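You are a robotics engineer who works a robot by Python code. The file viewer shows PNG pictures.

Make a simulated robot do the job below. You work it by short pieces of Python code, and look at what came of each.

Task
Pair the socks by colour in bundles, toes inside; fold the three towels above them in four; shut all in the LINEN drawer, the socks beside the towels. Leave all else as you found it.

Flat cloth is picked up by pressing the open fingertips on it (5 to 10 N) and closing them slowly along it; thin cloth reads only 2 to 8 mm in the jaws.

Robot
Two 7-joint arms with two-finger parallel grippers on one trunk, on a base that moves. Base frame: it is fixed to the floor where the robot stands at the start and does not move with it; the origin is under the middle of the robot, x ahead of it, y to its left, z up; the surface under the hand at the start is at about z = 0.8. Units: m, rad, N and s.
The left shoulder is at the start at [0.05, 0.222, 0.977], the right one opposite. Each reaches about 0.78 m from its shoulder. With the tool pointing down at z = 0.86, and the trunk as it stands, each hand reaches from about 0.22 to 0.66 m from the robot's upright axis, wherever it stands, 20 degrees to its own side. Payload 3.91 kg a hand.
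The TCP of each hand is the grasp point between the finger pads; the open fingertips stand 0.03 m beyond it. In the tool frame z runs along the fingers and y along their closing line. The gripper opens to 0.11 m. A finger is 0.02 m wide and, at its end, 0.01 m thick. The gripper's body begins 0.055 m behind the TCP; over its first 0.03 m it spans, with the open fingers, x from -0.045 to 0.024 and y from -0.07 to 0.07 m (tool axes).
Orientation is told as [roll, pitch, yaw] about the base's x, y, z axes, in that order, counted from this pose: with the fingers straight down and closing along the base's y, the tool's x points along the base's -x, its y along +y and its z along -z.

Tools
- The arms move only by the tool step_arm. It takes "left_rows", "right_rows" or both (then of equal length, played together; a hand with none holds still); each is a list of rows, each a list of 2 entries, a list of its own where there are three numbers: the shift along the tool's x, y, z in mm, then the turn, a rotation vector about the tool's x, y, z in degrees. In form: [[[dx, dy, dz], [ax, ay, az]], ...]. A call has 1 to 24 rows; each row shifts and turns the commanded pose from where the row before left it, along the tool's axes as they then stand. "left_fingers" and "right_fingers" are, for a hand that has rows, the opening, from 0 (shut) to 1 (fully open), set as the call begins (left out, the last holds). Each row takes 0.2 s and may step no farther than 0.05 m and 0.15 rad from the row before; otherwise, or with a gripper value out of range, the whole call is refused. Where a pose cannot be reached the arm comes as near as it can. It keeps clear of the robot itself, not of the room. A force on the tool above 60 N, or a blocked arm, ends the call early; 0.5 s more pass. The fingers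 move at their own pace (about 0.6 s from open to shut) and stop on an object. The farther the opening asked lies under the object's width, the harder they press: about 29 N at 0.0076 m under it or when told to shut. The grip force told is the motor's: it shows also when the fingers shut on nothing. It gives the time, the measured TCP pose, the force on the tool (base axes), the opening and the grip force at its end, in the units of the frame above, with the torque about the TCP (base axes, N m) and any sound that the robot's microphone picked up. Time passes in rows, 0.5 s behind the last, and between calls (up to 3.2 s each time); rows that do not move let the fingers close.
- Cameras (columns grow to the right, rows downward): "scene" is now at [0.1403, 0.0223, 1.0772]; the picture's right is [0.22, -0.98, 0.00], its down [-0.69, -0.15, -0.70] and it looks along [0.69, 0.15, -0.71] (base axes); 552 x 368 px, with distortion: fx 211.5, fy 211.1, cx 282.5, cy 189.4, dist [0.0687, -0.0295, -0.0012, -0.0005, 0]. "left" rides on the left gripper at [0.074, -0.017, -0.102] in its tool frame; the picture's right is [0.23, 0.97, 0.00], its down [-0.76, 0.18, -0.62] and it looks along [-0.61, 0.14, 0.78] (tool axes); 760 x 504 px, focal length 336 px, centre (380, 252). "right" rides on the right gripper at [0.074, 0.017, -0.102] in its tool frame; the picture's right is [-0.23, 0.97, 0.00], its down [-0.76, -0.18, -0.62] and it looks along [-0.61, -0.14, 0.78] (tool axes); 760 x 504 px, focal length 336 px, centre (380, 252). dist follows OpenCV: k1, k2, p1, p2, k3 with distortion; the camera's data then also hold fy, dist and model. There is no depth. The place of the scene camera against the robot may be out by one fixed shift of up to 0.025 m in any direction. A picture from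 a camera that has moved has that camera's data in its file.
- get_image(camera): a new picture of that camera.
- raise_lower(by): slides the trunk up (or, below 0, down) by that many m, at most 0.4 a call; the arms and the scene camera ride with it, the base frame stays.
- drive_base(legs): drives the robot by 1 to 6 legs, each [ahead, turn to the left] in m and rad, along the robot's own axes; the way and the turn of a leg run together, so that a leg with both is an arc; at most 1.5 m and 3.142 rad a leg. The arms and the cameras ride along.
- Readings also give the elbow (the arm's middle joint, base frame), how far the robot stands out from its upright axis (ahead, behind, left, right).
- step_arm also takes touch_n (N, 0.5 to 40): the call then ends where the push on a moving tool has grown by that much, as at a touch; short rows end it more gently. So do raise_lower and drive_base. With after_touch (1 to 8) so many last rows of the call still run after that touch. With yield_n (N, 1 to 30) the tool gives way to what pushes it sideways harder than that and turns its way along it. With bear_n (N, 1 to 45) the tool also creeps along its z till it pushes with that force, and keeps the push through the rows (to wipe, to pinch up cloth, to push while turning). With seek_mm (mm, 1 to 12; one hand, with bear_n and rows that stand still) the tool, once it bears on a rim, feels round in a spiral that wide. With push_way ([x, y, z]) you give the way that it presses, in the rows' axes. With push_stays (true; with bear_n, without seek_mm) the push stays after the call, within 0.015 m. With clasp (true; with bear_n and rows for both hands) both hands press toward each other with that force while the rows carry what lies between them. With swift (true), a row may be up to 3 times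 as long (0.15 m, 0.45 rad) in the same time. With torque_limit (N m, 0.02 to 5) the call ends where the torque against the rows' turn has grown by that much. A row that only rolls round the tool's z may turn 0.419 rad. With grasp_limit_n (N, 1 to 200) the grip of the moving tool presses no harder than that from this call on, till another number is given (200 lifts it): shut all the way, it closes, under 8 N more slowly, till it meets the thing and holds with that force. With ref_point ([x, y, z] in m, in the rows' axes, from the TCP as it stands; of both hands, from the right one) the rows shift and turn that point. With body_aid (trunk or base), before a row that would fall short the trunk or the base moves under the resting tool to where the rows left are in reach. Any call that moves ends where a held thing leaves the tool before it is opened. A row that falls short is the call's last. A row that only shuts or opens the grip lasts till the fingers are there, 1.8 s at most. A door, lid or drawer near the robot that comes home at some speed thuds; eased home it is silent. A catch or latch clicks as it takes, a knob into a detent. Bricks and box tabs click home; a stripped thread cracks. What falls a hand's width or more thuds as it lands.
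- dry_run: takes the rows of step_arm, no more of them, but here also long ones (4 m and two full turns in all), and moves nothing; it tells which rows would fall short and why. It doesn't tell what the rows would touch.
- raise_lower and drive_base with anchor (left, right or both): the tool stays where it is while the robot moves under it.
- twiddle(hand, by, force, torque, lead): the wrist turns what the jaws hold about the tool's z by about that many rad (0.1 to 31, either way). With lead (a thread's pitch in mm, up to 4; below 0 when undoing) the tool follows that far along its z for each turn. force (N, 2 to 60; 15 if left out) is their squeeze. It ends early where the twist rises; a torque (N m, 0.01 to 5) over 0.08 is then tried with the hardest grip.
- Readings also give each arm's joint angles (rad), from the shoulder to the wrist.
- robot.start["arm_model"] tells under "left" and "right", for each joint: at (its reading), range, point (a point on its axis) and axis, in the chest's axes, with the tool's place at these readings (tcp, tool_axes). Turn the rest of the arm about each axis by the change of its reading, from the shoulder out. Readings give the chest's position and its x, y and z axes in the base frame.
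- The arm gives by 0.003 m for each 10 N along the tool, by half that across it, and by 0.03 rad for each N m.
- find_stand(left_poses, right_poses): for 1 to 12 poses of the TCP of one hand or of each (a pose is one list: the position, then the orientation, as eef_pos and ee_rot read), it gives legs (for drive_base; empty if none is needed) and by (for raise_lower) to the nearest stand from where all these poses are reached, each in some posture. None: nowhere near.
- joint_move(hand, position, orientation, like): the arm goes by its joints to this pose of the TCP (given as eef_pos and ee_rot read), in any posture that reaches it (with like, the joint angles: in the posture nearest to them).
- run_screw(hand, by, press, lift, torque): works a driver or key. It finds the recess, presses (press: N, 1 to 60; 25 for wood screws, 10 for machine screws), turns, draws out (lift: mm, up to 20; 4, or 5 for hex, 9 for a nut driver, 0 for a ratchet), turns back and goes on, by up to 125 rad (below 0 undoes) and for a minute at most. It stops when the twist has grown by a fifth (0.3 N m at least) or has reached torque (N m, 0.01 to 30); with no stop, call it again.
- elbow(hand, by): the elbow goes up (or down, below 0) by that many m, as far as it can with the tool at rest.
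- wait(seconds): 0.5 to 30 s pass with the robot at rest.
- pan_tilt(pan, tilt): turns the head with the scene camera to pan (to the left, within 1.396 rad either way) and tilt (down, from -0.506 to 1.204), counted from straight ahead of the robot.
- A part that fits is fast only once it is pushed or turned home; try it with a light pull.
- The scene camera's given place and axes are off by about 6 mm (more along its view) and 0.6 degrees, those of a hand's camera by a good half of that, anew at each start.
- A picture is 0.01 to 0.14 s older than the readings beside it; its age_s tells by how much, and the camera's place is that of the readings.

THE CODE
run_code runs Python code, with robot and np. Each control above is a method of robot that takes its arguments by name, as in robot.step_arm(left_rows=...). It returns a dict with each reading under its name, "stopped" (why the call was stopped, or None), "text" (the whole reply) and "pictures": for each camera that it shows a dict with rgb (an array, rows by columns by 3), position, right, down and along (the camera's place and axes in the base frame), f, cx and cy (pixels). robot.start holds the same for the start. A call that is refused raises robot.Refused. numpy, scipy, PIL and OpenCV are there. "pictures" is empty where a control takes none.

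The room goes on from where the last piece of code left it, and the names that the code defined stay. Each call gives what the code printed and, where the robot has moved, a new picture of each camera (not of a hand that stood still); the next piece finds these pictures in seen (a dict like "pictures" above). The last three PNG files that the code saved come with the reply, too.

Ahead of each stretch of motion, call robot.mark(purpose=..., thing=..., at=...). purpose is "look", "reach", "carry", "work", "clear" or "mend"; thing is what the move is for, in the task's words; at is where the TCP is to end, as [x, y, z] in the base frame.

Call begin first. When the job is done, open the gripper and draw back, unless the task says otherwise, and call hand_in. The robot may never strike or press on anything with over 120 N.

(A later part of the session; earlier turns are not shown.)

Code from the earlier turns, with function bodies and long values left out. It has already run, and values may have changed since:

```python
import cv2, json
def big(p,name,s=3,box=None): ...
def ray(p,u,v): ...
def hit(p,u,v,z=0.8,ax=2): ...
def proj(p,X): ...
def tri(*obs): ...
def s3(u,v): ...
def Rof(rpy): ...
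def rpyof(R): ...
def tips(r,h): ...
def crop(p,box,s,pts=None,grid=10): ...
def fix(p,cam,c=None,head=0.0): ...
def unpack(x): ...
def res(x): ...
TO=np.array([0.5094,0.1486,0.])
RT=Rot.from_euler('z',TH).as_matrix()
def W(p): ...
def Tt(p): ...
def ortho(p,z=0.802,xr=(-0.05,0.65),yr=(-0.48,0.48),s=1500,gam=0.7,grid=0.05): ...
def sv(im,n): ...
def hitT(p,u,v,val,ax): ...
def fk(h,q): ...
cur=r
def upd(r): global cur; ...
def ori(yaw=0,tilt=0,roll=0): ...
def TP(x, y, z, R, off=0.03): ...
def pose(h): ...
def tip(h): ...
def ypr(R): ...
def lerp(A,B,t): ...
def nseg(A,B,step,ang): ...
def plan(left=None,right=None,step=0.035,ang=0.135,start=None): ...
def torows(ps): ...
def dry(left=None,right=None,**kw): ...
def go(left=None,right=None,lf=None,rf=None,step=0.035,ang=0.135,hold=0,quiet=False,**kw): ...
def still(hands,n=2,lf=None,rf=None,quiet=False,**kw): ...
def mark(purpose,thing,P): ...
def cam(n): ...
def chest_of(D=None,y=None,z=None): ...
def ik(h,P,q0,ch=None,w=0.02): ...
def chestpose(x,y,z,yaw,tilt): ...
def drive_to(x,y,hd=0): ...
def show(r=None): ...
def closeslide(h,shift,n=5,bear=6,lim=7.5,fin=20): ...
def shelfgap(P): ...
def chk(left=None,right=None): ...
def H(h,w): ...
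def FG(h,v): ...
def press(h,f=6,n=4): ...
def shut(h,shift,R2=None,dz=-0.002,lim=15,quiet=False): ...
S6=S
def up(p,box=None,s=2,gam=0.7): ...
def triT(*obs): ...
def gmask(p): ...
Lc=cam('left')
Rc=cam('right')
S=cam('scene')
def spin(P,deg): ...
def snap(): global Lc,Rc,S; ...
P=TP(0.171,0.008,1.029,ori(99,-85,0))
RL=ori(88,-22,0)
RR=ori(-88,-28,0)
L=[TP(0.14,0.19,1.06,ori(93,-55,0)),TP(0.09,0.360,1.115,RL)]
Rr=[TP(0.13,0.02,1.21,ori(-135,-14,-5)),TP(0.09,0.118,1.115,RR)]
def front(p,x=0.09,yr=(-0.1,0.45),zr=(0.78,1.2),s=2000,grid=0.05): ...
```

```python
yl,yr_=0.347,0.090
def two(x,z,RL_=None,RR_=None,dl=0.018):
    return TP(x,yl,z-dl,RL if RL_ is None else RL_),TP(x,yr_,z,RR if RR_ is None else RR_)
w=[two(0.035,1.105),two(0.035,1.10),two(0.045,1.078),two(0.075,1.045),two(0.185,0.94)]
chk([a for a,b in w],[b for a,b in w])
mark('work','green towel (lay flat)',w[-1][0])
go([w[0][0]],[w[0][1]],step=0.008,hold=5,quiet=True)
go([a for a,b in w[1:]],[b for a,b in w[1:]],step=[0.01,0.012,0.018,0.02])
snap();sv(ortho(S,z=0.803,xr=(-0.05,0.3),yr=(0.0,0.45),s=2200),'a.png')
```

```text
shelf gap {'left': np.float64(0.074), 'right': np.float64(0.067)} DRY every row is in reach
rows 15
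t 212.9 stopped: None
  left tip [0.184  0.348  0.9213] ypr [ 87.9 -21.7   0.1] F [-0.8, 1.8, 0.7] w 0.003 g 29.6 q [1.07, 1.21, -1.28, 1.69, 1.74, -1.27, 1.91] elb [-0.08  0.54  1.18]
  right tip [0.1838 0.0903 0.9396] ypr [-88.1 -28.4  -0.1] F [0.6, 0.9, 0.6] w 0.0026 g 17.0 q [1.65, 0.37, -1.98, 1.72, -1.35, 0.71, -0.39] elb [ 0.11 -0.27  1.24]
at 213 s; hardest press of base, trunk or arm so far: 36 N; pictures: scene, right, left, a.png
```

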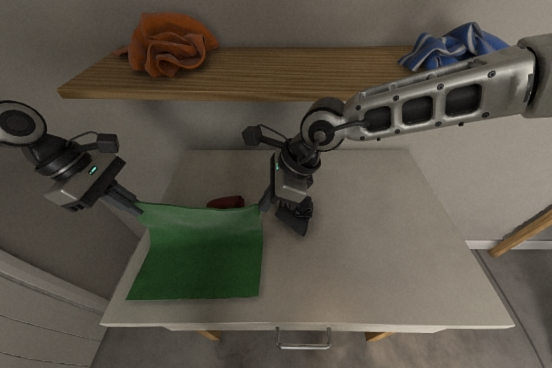

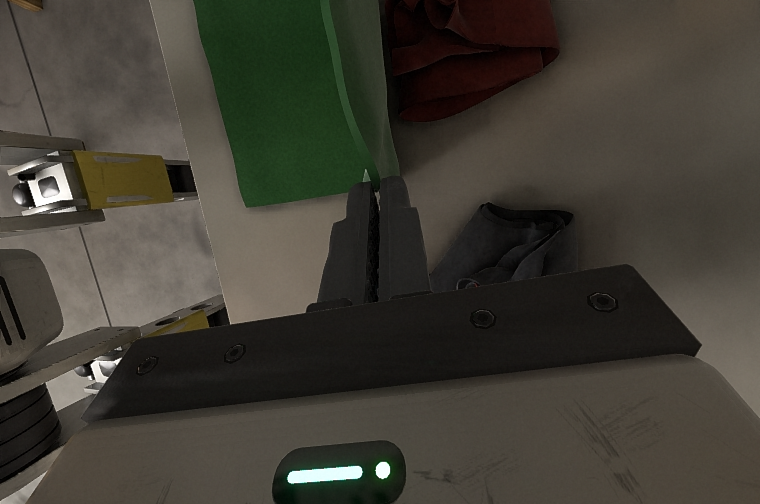

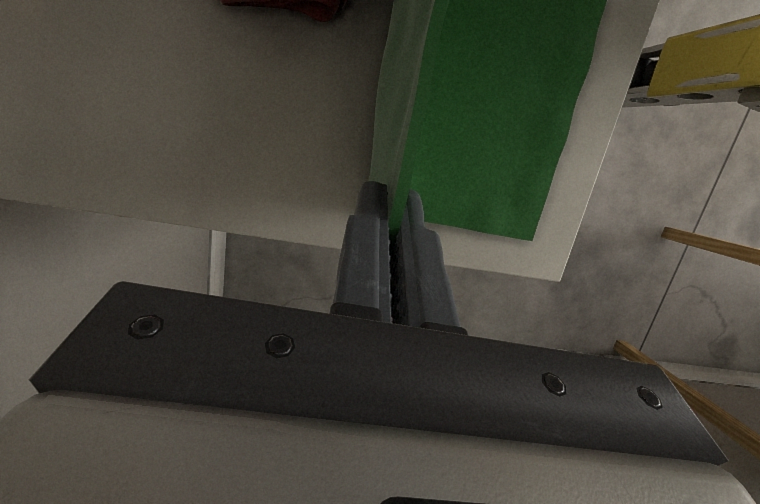

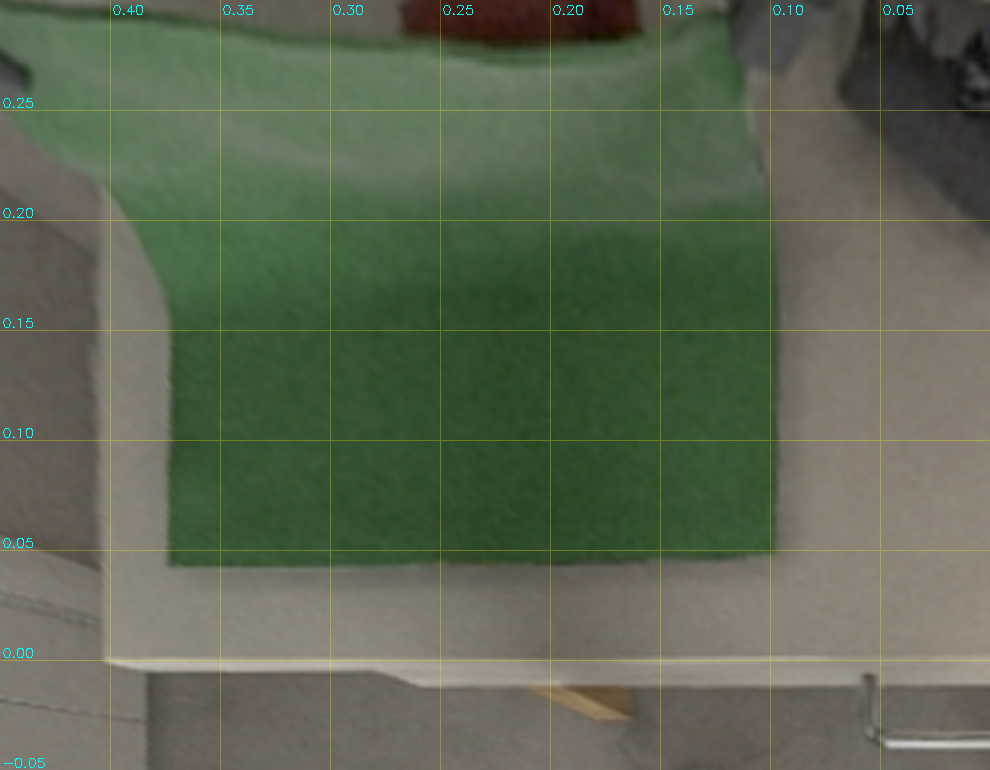

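```python
arcR=[(0.15,0.932,5),(0.112,0.912,12),(0.075,0.868,19),(0.059,0.832,24),(0.056,0.815,25)]
arcL=[(0.155,0.913,5),(0.122,0.895,12),(0.088,0.858,19),(0.073,0.829,24),(0.070,0.815,25)]
L=[TP(x,0.349,z,ori(88,-20,-ro)) for x,z,ro in arcL];Rr=[TP(x,0.092,z,ori(-88,-24,ro)) for x,z,ro in arcR]
chk(L,Rr)
mark('work','green towel (first fold)',L[-1])
go(L,Rr,step=0.018)
snap();sv(ortho(S,z=0.806,xr=(-0.05,0.3),yr=(0.0,0.45),s=2200),'a.png')
```

```text
shelf gap {'left': np.float64(0.075), 'right': np.float64(0.068)} DRY right hand would fall short: row 5 (row 5: joint 5 at its end (1 is at the shoulder); short by 0.004 m and 0.0 rad; another posture of the arm reaches the last pose; with body_aid the robot looks for a place from which the rows are in reach)
rows 14
t 217.2 stopped: None
  left tip [0.0695 0.3499 0.8142] ypr [ 87.8 -20.1 -24.6] F [1.3, 0.1, 1.4] w 0.003 g 28.8 q [0.64, 1.55, -1.58, 2.13, 0.66, -0.3, 2.67] elb [-0.17  0.56  1.21]
  right tip [0.0569 0.0914 0.8197] ypr [-87.7 -23.6  24.4] F [-0.7, 0.8, -0.6] w 0.0026 g 16.7 q [1.48, -0.0, -2.42, 2.09, -2.86, 1.06, 1.22] elb [ 0.12 -0.16  1.18]
  > right hand out of reach, approached as far as the arm can: row 14 (row 14: joint 5 at its end (1 is at the shoulder); short by 0.004 m and 0.0 rad)
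at 217 s; hardest press of base, trunk or arm so far: 36 N; pictures: scene, right, left, a.png
```

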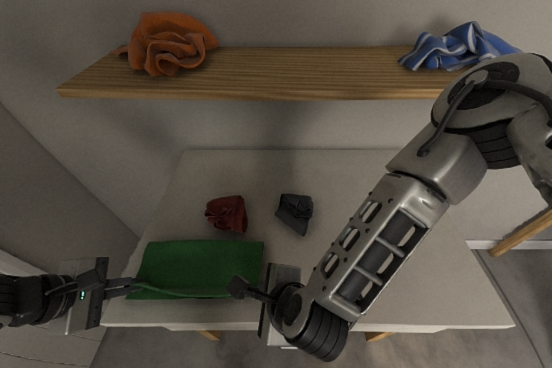

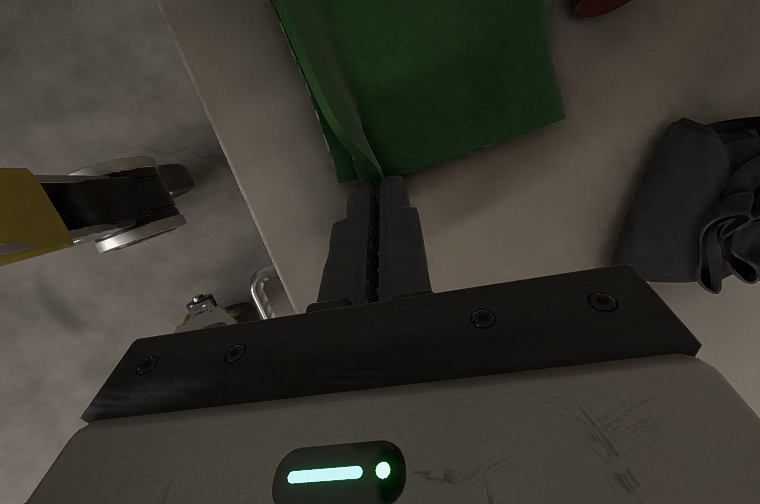

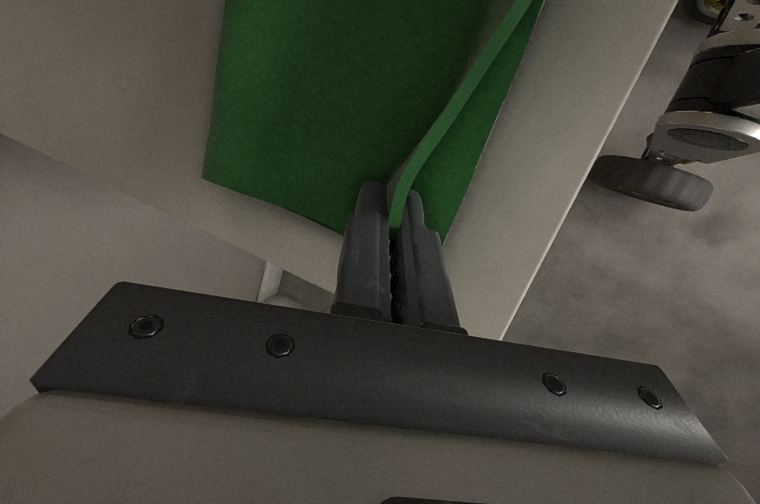

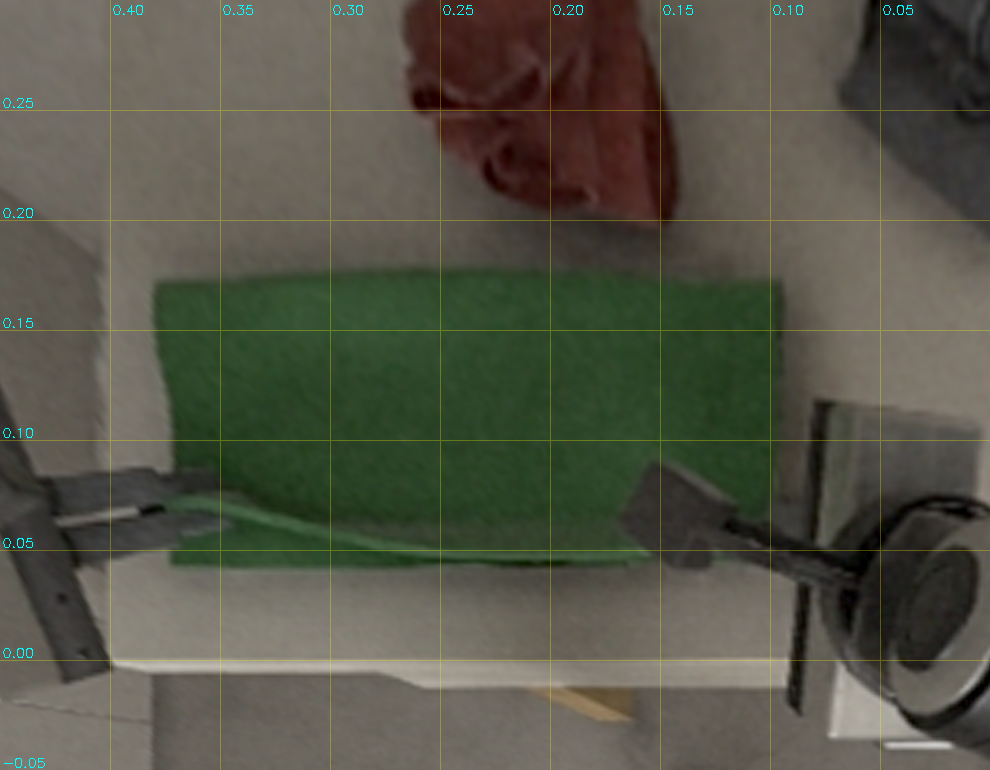

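```python
def ok(left=None,right=None):
    t=chk(left,right);assert 'every row is in reach' in t and 'short' not in t
L=[TP(0.050,0.356,0.822,ori(88,-20,-24)),TP(0.03,0.36,0.84,ori(84,-18,-18)),TP(0.06,0.30,0.88,ori(50,-10,-8)),TP(0.105,0.14,0.875,ori(0,0,3))]
Rr=[TP(0.045,0.078,0.83,ori(-88,-25,21)),TP(0.04,0.05,0.86,ori(-86,-24,15)),TP(0.08,-0.08,0.96,ori(-70,-12,5)),TP(0.12,-0.2,1.05,ori(-50,0,0))]
ok(L,Rr)
mark('clear','green towel',L[-1])
still(['left','right'],2,lf=0.25,rf=0.25,quiet=True,grasp_limit_n=200)
go(L,Rr,step=[0.012,0.02,0.04,0.04])
snap();sv(ortho(S,z=0.806,xr=(-0.05,0.3),yr=(0.0,0.45),s=2200),'a.png');sv(ortho(Lc,z=0.806,xr=(0.0,0.22),yr=(0.04,0.42),s=2600,grid=0.02),'b.png')
```

```text
shelf gap {'left': np.float64(0.167), 'right': np.float64(0.116)} DRY every row is in reach
rows 17
t 222.4 stopped: None
  left tip [0.104  0.1398 0.8743] ypr [-0.1  0.3  3.2] F [0.2, 1.0, -0.2] w 0.0281 g 0.0 q [1.06, 0.57, -1.49, 2.03, 1.08, -1.64, 1.42] elb [0.04 0.41 1.1 ]
  right tip [ 0.117  -0.201   1.0494] ypr [-50.4  -0.2   0.1] F [0.4, 0.8, -0.5] w 0.0274 g 0.0 q [2.2, 1.1, -2.13, 2.21, -1.34, 1.42, -1.24] elb [-0.05 -0.44  1.31]
at 222 s; hardest press of base, trunk or arm so far: 36 N; pictures: scene, right, left, a.png, b.png
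```

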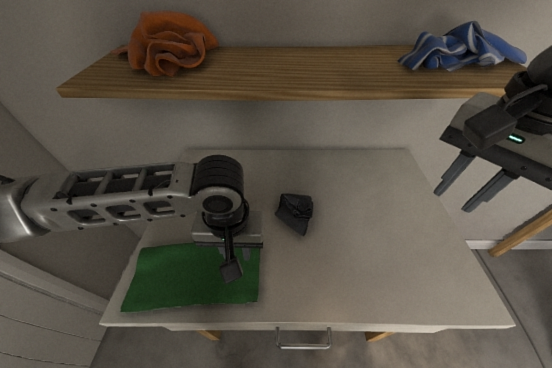

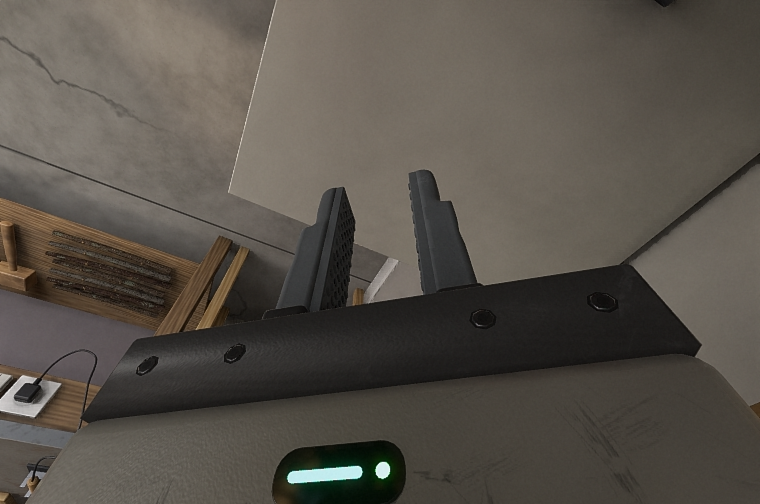

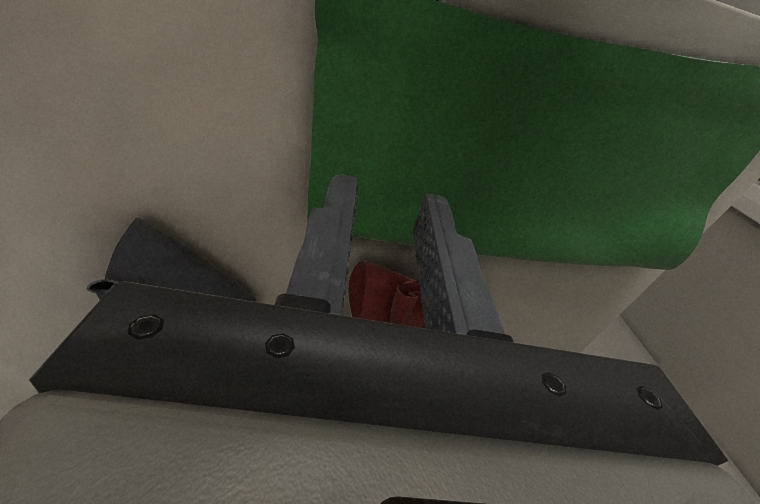

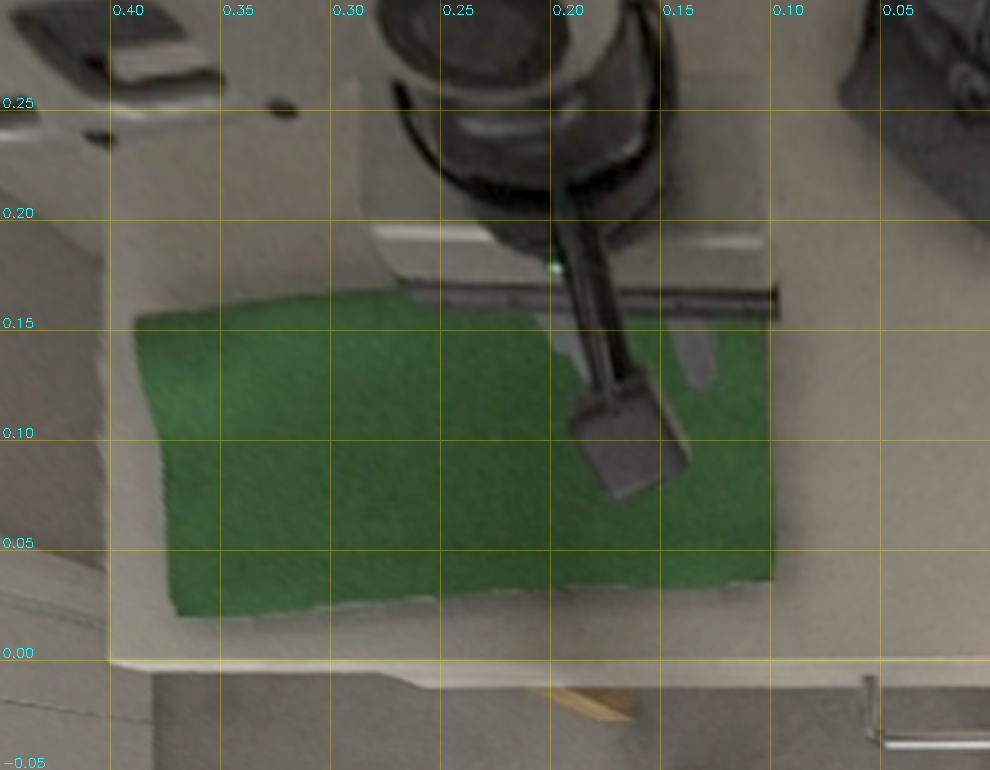

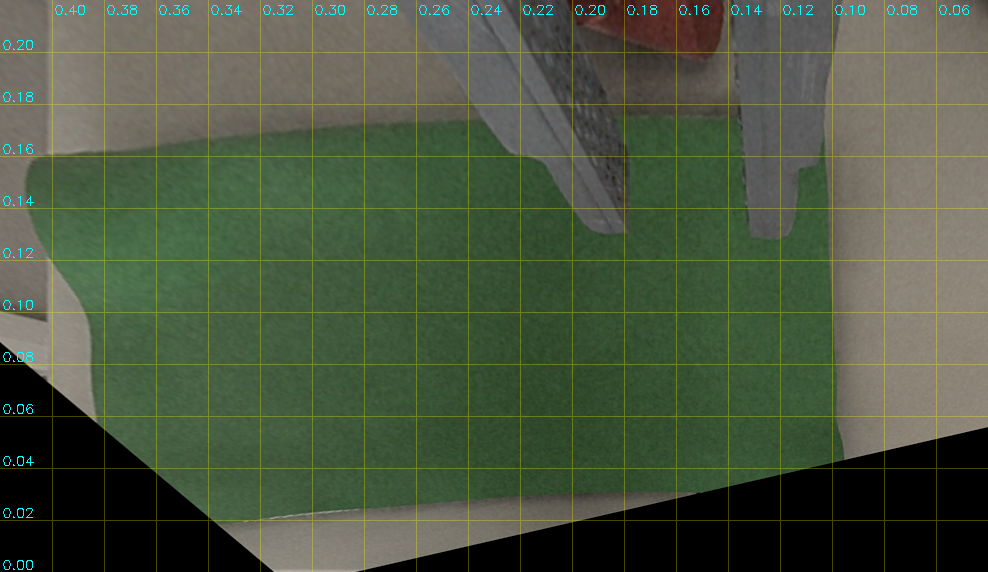

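```python
Rt=ori(0,0,6);g=(0.104,0.111)
L=[TP(*g,0.835,Rt),TP(*g,0.812,Rt),TP(*g,0.8025,Rt)]
ok(L)
mark('reach','green towel (side edge)',L[-1])
go(L,lf=0.38,step=[0.025,0.015,0.004],hold=1)
shut('left',np.array([0,0.014]),ori(0,0,3),dz=-0.0015,lim=20)
sv(cam('left')['rgb'],'a.png')
t=tip('left');assert cur['left_gripper_width']>0.003
L=[TP(0.104,t[1]+0.008,0.835,ori(0,0,2)),TP(0.103,0.165,0.875,ori(0,0,-2)),TP(0.102,0.225,0.905,ori(0,0,-8))]
ok(L)
mark('work','green towel (second fold)',TP(0.1,0.34,0.82,Rt))
go(L,step=0.018)
```

```text
shelf gap {'left': np.float64(0.169)} DRY every row is in reach
rows 8
t 224.1 stopped: None
  left tip [0.1036 0.1104 0.8034] ypr [-0.1 -0.3  6. ] F [-0.2, -0.4, 5.7] w 0.0422 g 0.2 q [0.96, 0.41, -1.58, 1.8, 0.95, -1.57, 1.42] elb [0.05 0.37 1.07]
  right tip [ 0.1168 -0.2009  1.0496] ypr [-50.4  -0.1   0.1] F [1.6, 0.7, -0.8] w 0.0274 g 0.1 q [2.2, 1.1, -2.13, 2.21, -1.34, 1.42, -1.24] elb [-0.05 -0.44  1.31]
rows 11
t 226.4 stopped: None
  left tip [0.1043 0.1221 0.8049] ypr [-0.1  0.4  2.7] F [0.2, -3.7, 9.4] w 0.0059 g 17.3 q [0.94, 0.49, -1.56, 1.86, 0.94, -1.5, 1.39] elb [0.04 0.39 1.07]
  right tip [ 0.1167 -0.201   1.0495] ypr [-50.4  -0.2   0.1] F [1.9, 0.7, -0.4] w 0.0274 g 0.1 q [2.2, 1.1, -2.13, 2.21, -1.34, 1.42, -1.24] elb [-0.05 -0.44  1.31]
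shelf gap {'left': np.float64(0.169)} DRY every row is in reach
rows 10
t 228.8 stopped: None
  left tip [0.102  0.2268 0.9017] ypr [ 0.  -0.  -7.7] F [0.7, 0.6, 0.5] w 0.0052 g 15.8 q [1.02, 1.02, -1.35, 2.19, 1.25, -1.41, 1.13] elb [-0.04  0.51  1.14]
  right tip [ 0.1168 -0.2007  1.0496] ypr [-50.4  -0.2   0.1] F [1.1, 0.7, -0.5] w 0.0274 g 0.0 q [2.2, 1.1, -2.13, 2.21, -1.34, 1.42, -1.24] elb [-0.05 -0.44  1.31]
at 229 s; hardest press of base, trunk or arm so far: 36 N; pictures: scene, left, a.png
```

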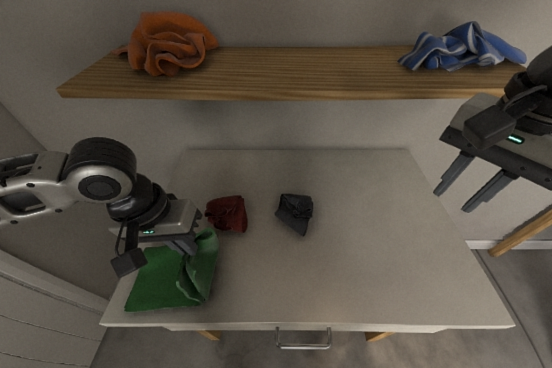

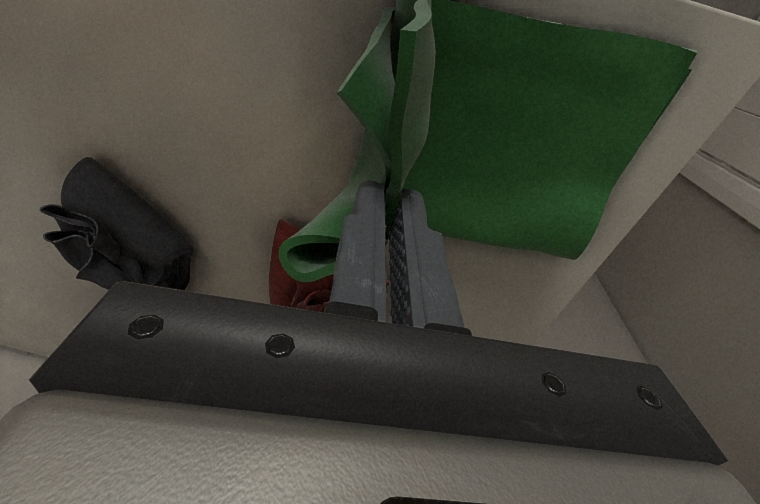

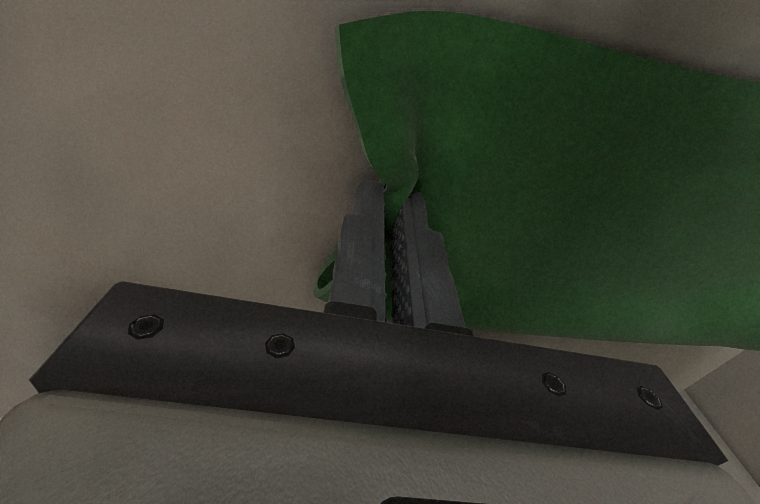

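```python
L=[TP(0.100,0.285,0.892,ori(-2,0,-15)),TP(0.098,0.325,0.858,ori(-3,0,-22)),TP(0.097,0.341,0.824,ori(-4,0,-27))]
ok(L)
go(L,step=0.018)
snap();sv(ortho(S,z=0.81,xr=(-0.05,0.25),yr=(0.15,0.45),s=2500),'a.png')
```

```text
shelf gap {'left': np.float64(0.17)} DRY every row is in reach
rows 11
t 232.0 stopped: None
  left tip [0.0965 0.3414 0.8235] ypr [ -3.7  -0.2 -27.1] F [-0.4, 1.2, 0.5] w 0.0052 g 15.0 q [0.74, 1.33, -1.33, 1.8, 1.77, -0.92, 0.16] elb [-0.12  0.55  1.16]
  right tip [ 0.117  -0.2008  1.0495] ypr [-50.4  -0.2   0.1] F [-0.1, 0.8, -0.4] w 0.0274 g 0.0 q [2.2, 1.1, -2.13, 2.21, -1.34, 1.42, -1.24] elb [-0.05 -0.44  1.31]
at 232 s; hardest press of base, trunk or arm so far: 36 N; pictures: scene, left, a.png
```

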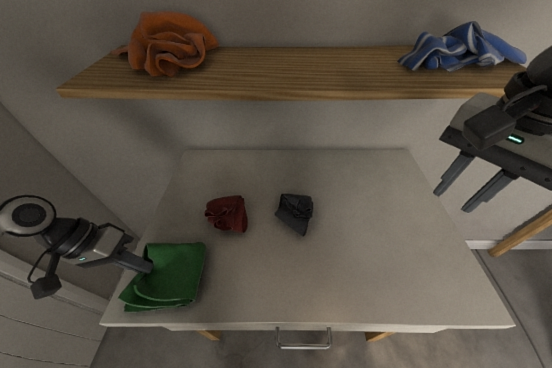

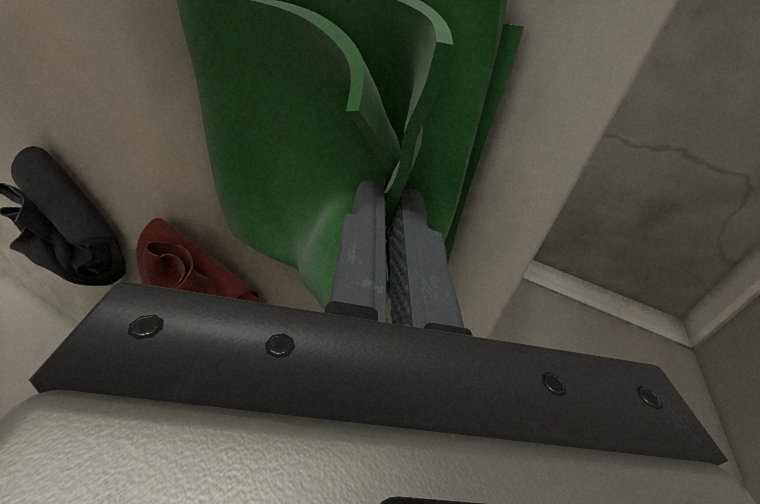

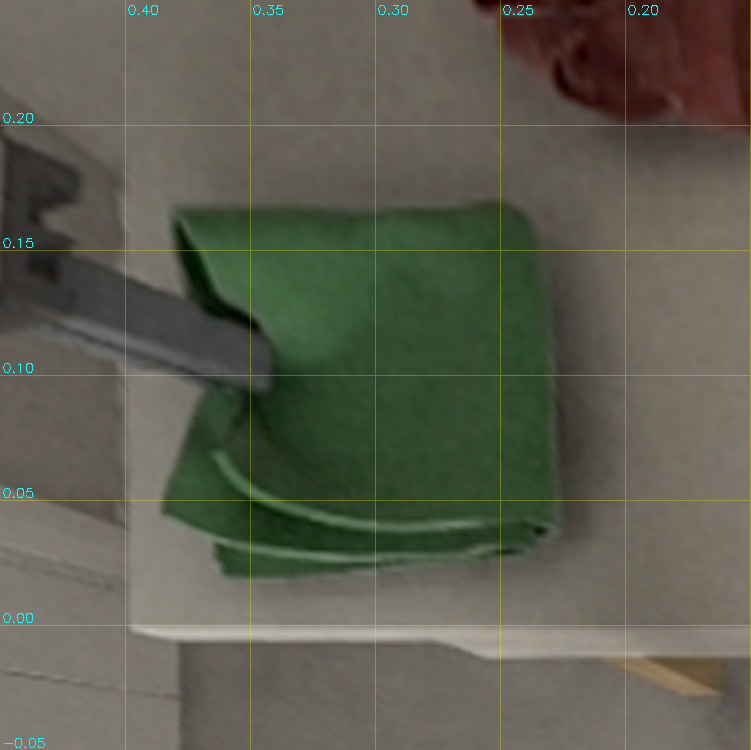

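```python
L=[TP(0.096,0.365,0.855,ori(-4,0,-27)),TP(0.10,0.37,0.92,ori(-4,5,-15))]
ok(L)
mark('clear','green towel',L[-1])
still(['left'],2,lf=0.3,quiet=True,grasp_limit_n=200)
go(L,step=[0.014,0.03])
snap();sv(ortho(S,z=0.81,xr=(-0.05,0.25),yr=(0.15,0.45),s=2500),'a.png');sv(ortho(Lc,z=0.81,xr=(-0.02,0.22),yr=(0.18,0.42),s=3200,grid=0.02),'b.png')
```

```text
shelf gap {'left': np.float64(0.175)} DRY every row is in reach
rows 6
t 234.4 stopped: None
  left tip [0.1003 0.3704 0.9204] ypr [ -4.2   4.9 -15.1] F [-0.1, 1.5, 1.2] w 0.0333 g 0.0 q [0.87, 1.53, -1.2, 2.09, 1.59, -1.11, 0.41] elb [-0.16  0.56  1.21]
  right tip [ 0.117  -0.2007  1.0495] ypr [-50.4  -0.2   0.1] F [0.0, 1.1, -0.3] w 0.0274 g 0.2 q [2.2, 1.1, -2.13, 2.21, -1.34, 1.42, -1.24] elb [-0.05 -0.44  1.31]
at 234 s; hardest press of base, trunk or arm so far: 36 N; pictures: scene, left, a.png, b.png
```

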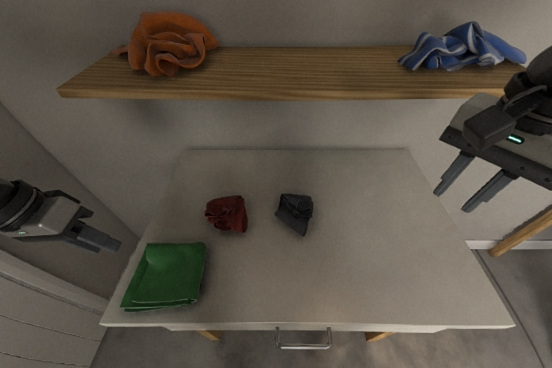

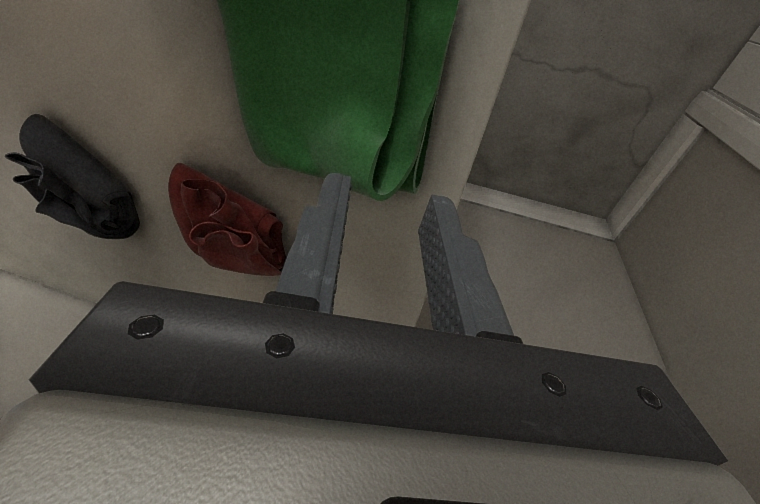

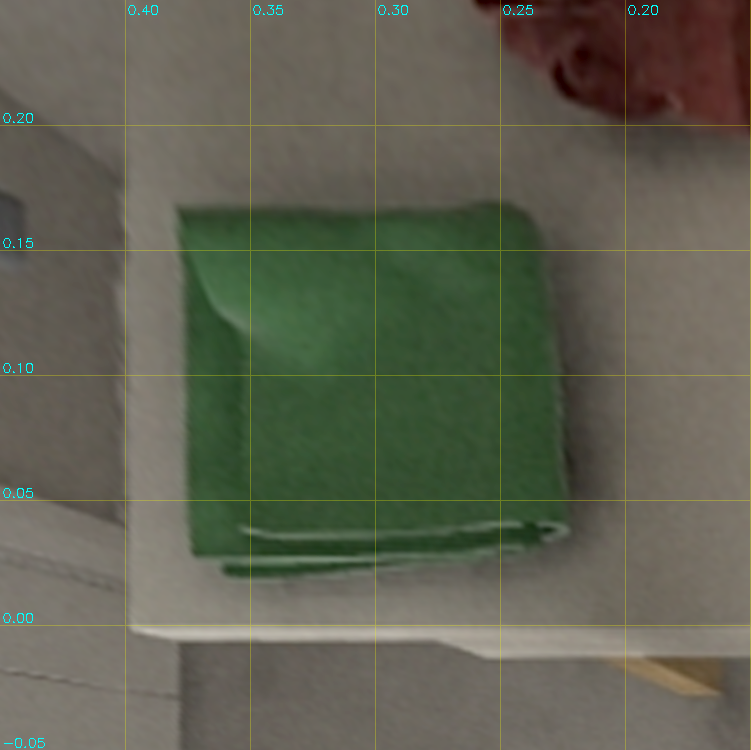

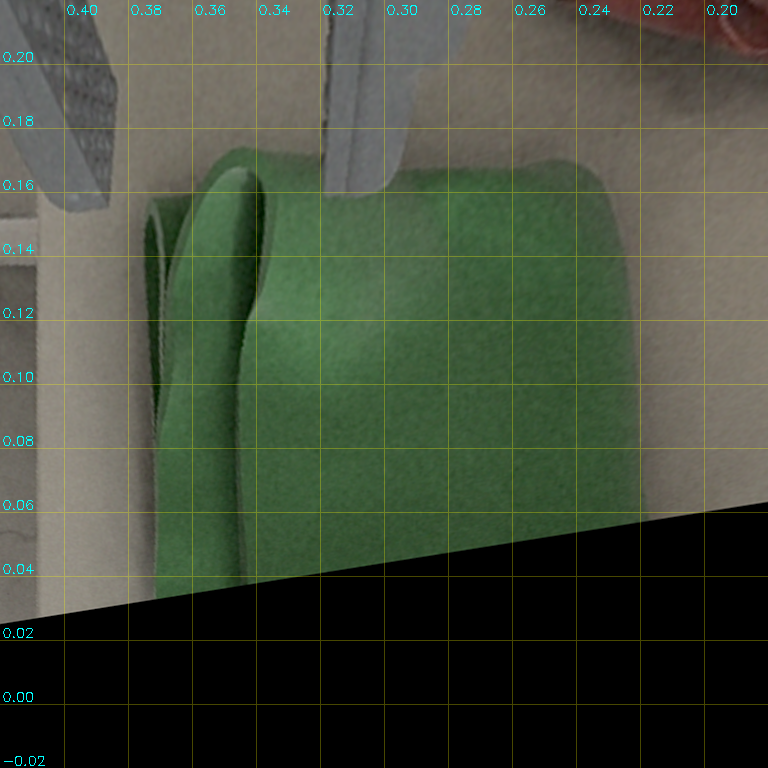

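```python
L=[TP(0.17,0.22,1.13,ori(-20,12,-5)),TP(0.22,0.08,1.2,ori(-30,20)),TP(0.33,-0.07,1.215,ori(-40,35))]
Rr=[TP(0.17,-0.23,1.16,ori(-35,10)),TP(0.23,-0.26,1.22,ori(-25,18)),TP(0.34,-0.30,1.245,ori(-15,22))]
ok(L,Rr)
mark('reach','blue towel',Rr[-1])
go(L,Rr,lf=0.9,rf=0.9,step=0.045)
snap()
sv(ortho(Lc,z=1.135,xr=(0.3,0.58),yr=(-0.5,-0.16),s=3000,grid=0.02),'a.png');sv(ortho(Rc,z=1.135,xr=(0.3,0.58),yr=(-0.5,-0.16),s=3000,grid=0.02),'b.png')
```

```text
shelf gap {'left': np.float64(0.085), 'right': np.float64(0.113)} DRY every row is in reach
rows 14
t 237.7 stopped: None
  left tip [ 0.329  -0.0716  1.214 ] ypr [-40.3  35.    0.2] F [0.1, 1.3, 2.1] w 0.0995 g 0.1 q [1.74, -0.01, -1.21, 1.14, 1.31, -1.42, 0.43] elb [0.11 0.25 1.28]
  right tip [ 0.3397 -0.2995  1.2465] ypr [-15.   22.   -0.1] F [0.1, 1.0, -1.4] w 0.0984 g 0.0 q [2.24, 0.78, -1.92, 1.23, -1.42, 1.56, -2.48] elb [ 0.   -0.37  1.36]
at 238 s; hardest press of base, trunk or arm so far: 36 N; pictures: scene, right, left, a.png, b.png
```

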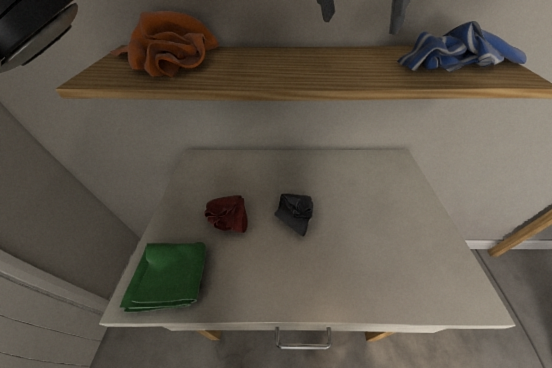

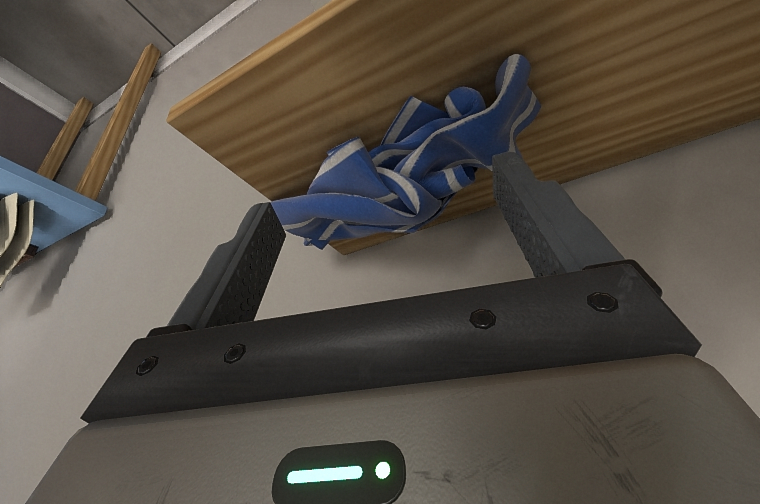

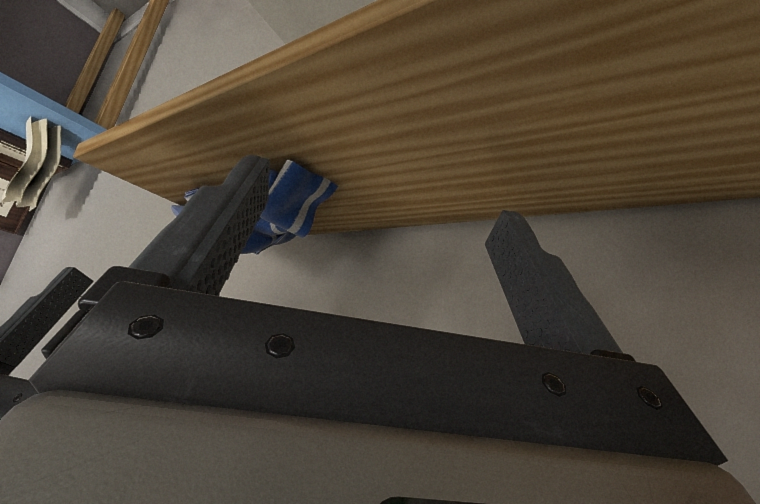

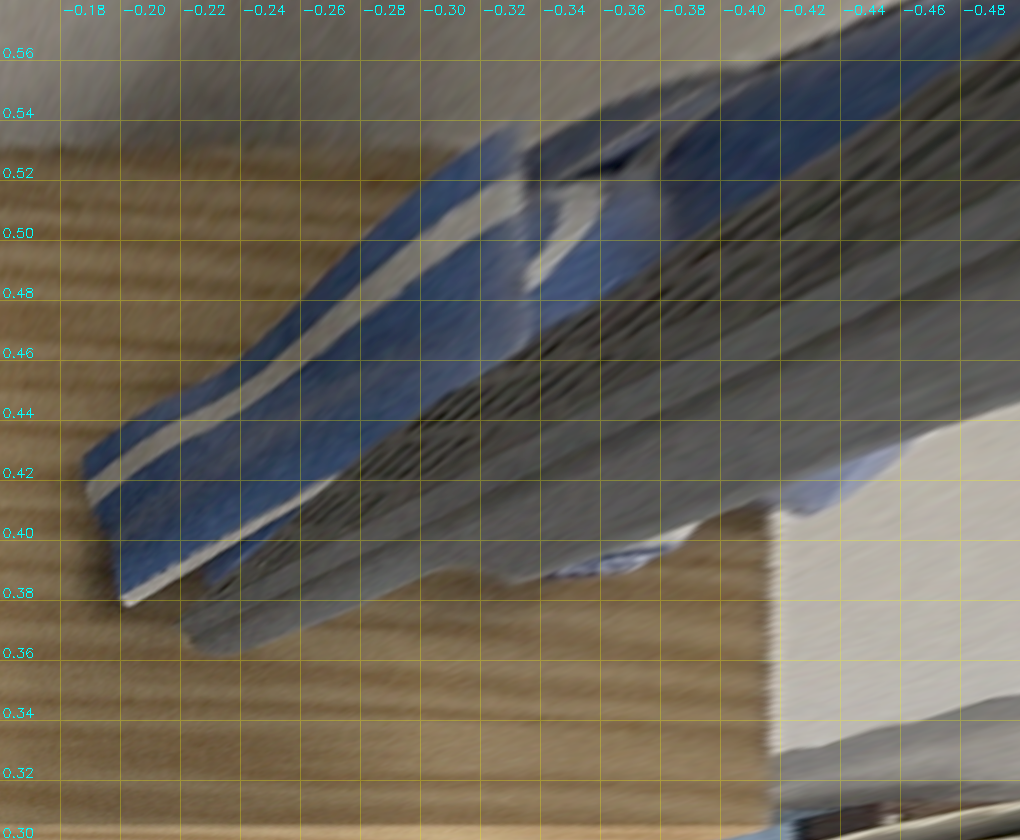

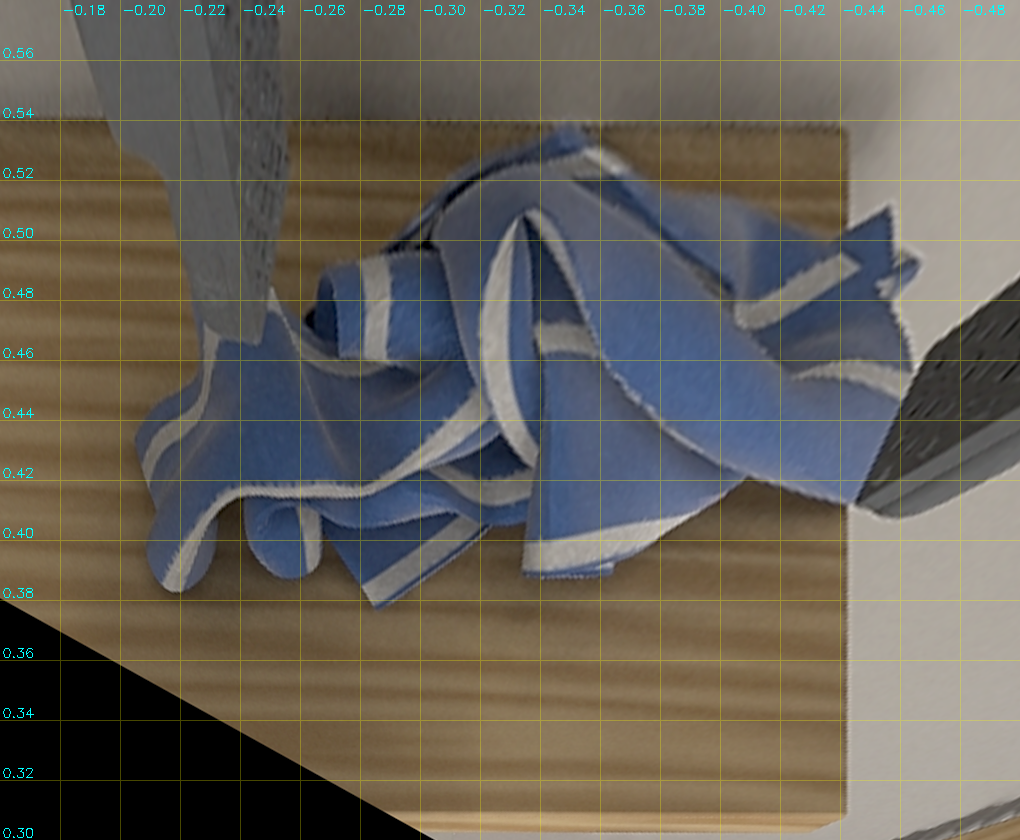

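```python
sv(up(Rc,(260,40,560,270),5,0.6),'a.png')
sv(crop(S,(390,10,540,85),10,None,10),'b.png')
sv(crop(S6,(375,110,510,170),11,None,10),'c.png')
print(hitT(Rc,414,96,1.122,2),hitT(Rc,385,140,1.122,2),hitT(Rc,445,113,1.122,2))
```

```text
[ 0.3878 -0.2854  1.122 ] [ 0.4135 -0.322   1.122 ] [ 0.414  -0.2698  1.122 ]
at 238 s; hardest press of base, trunk or arm so far: 36 N; pictures: a.png, b.png, c.png
```

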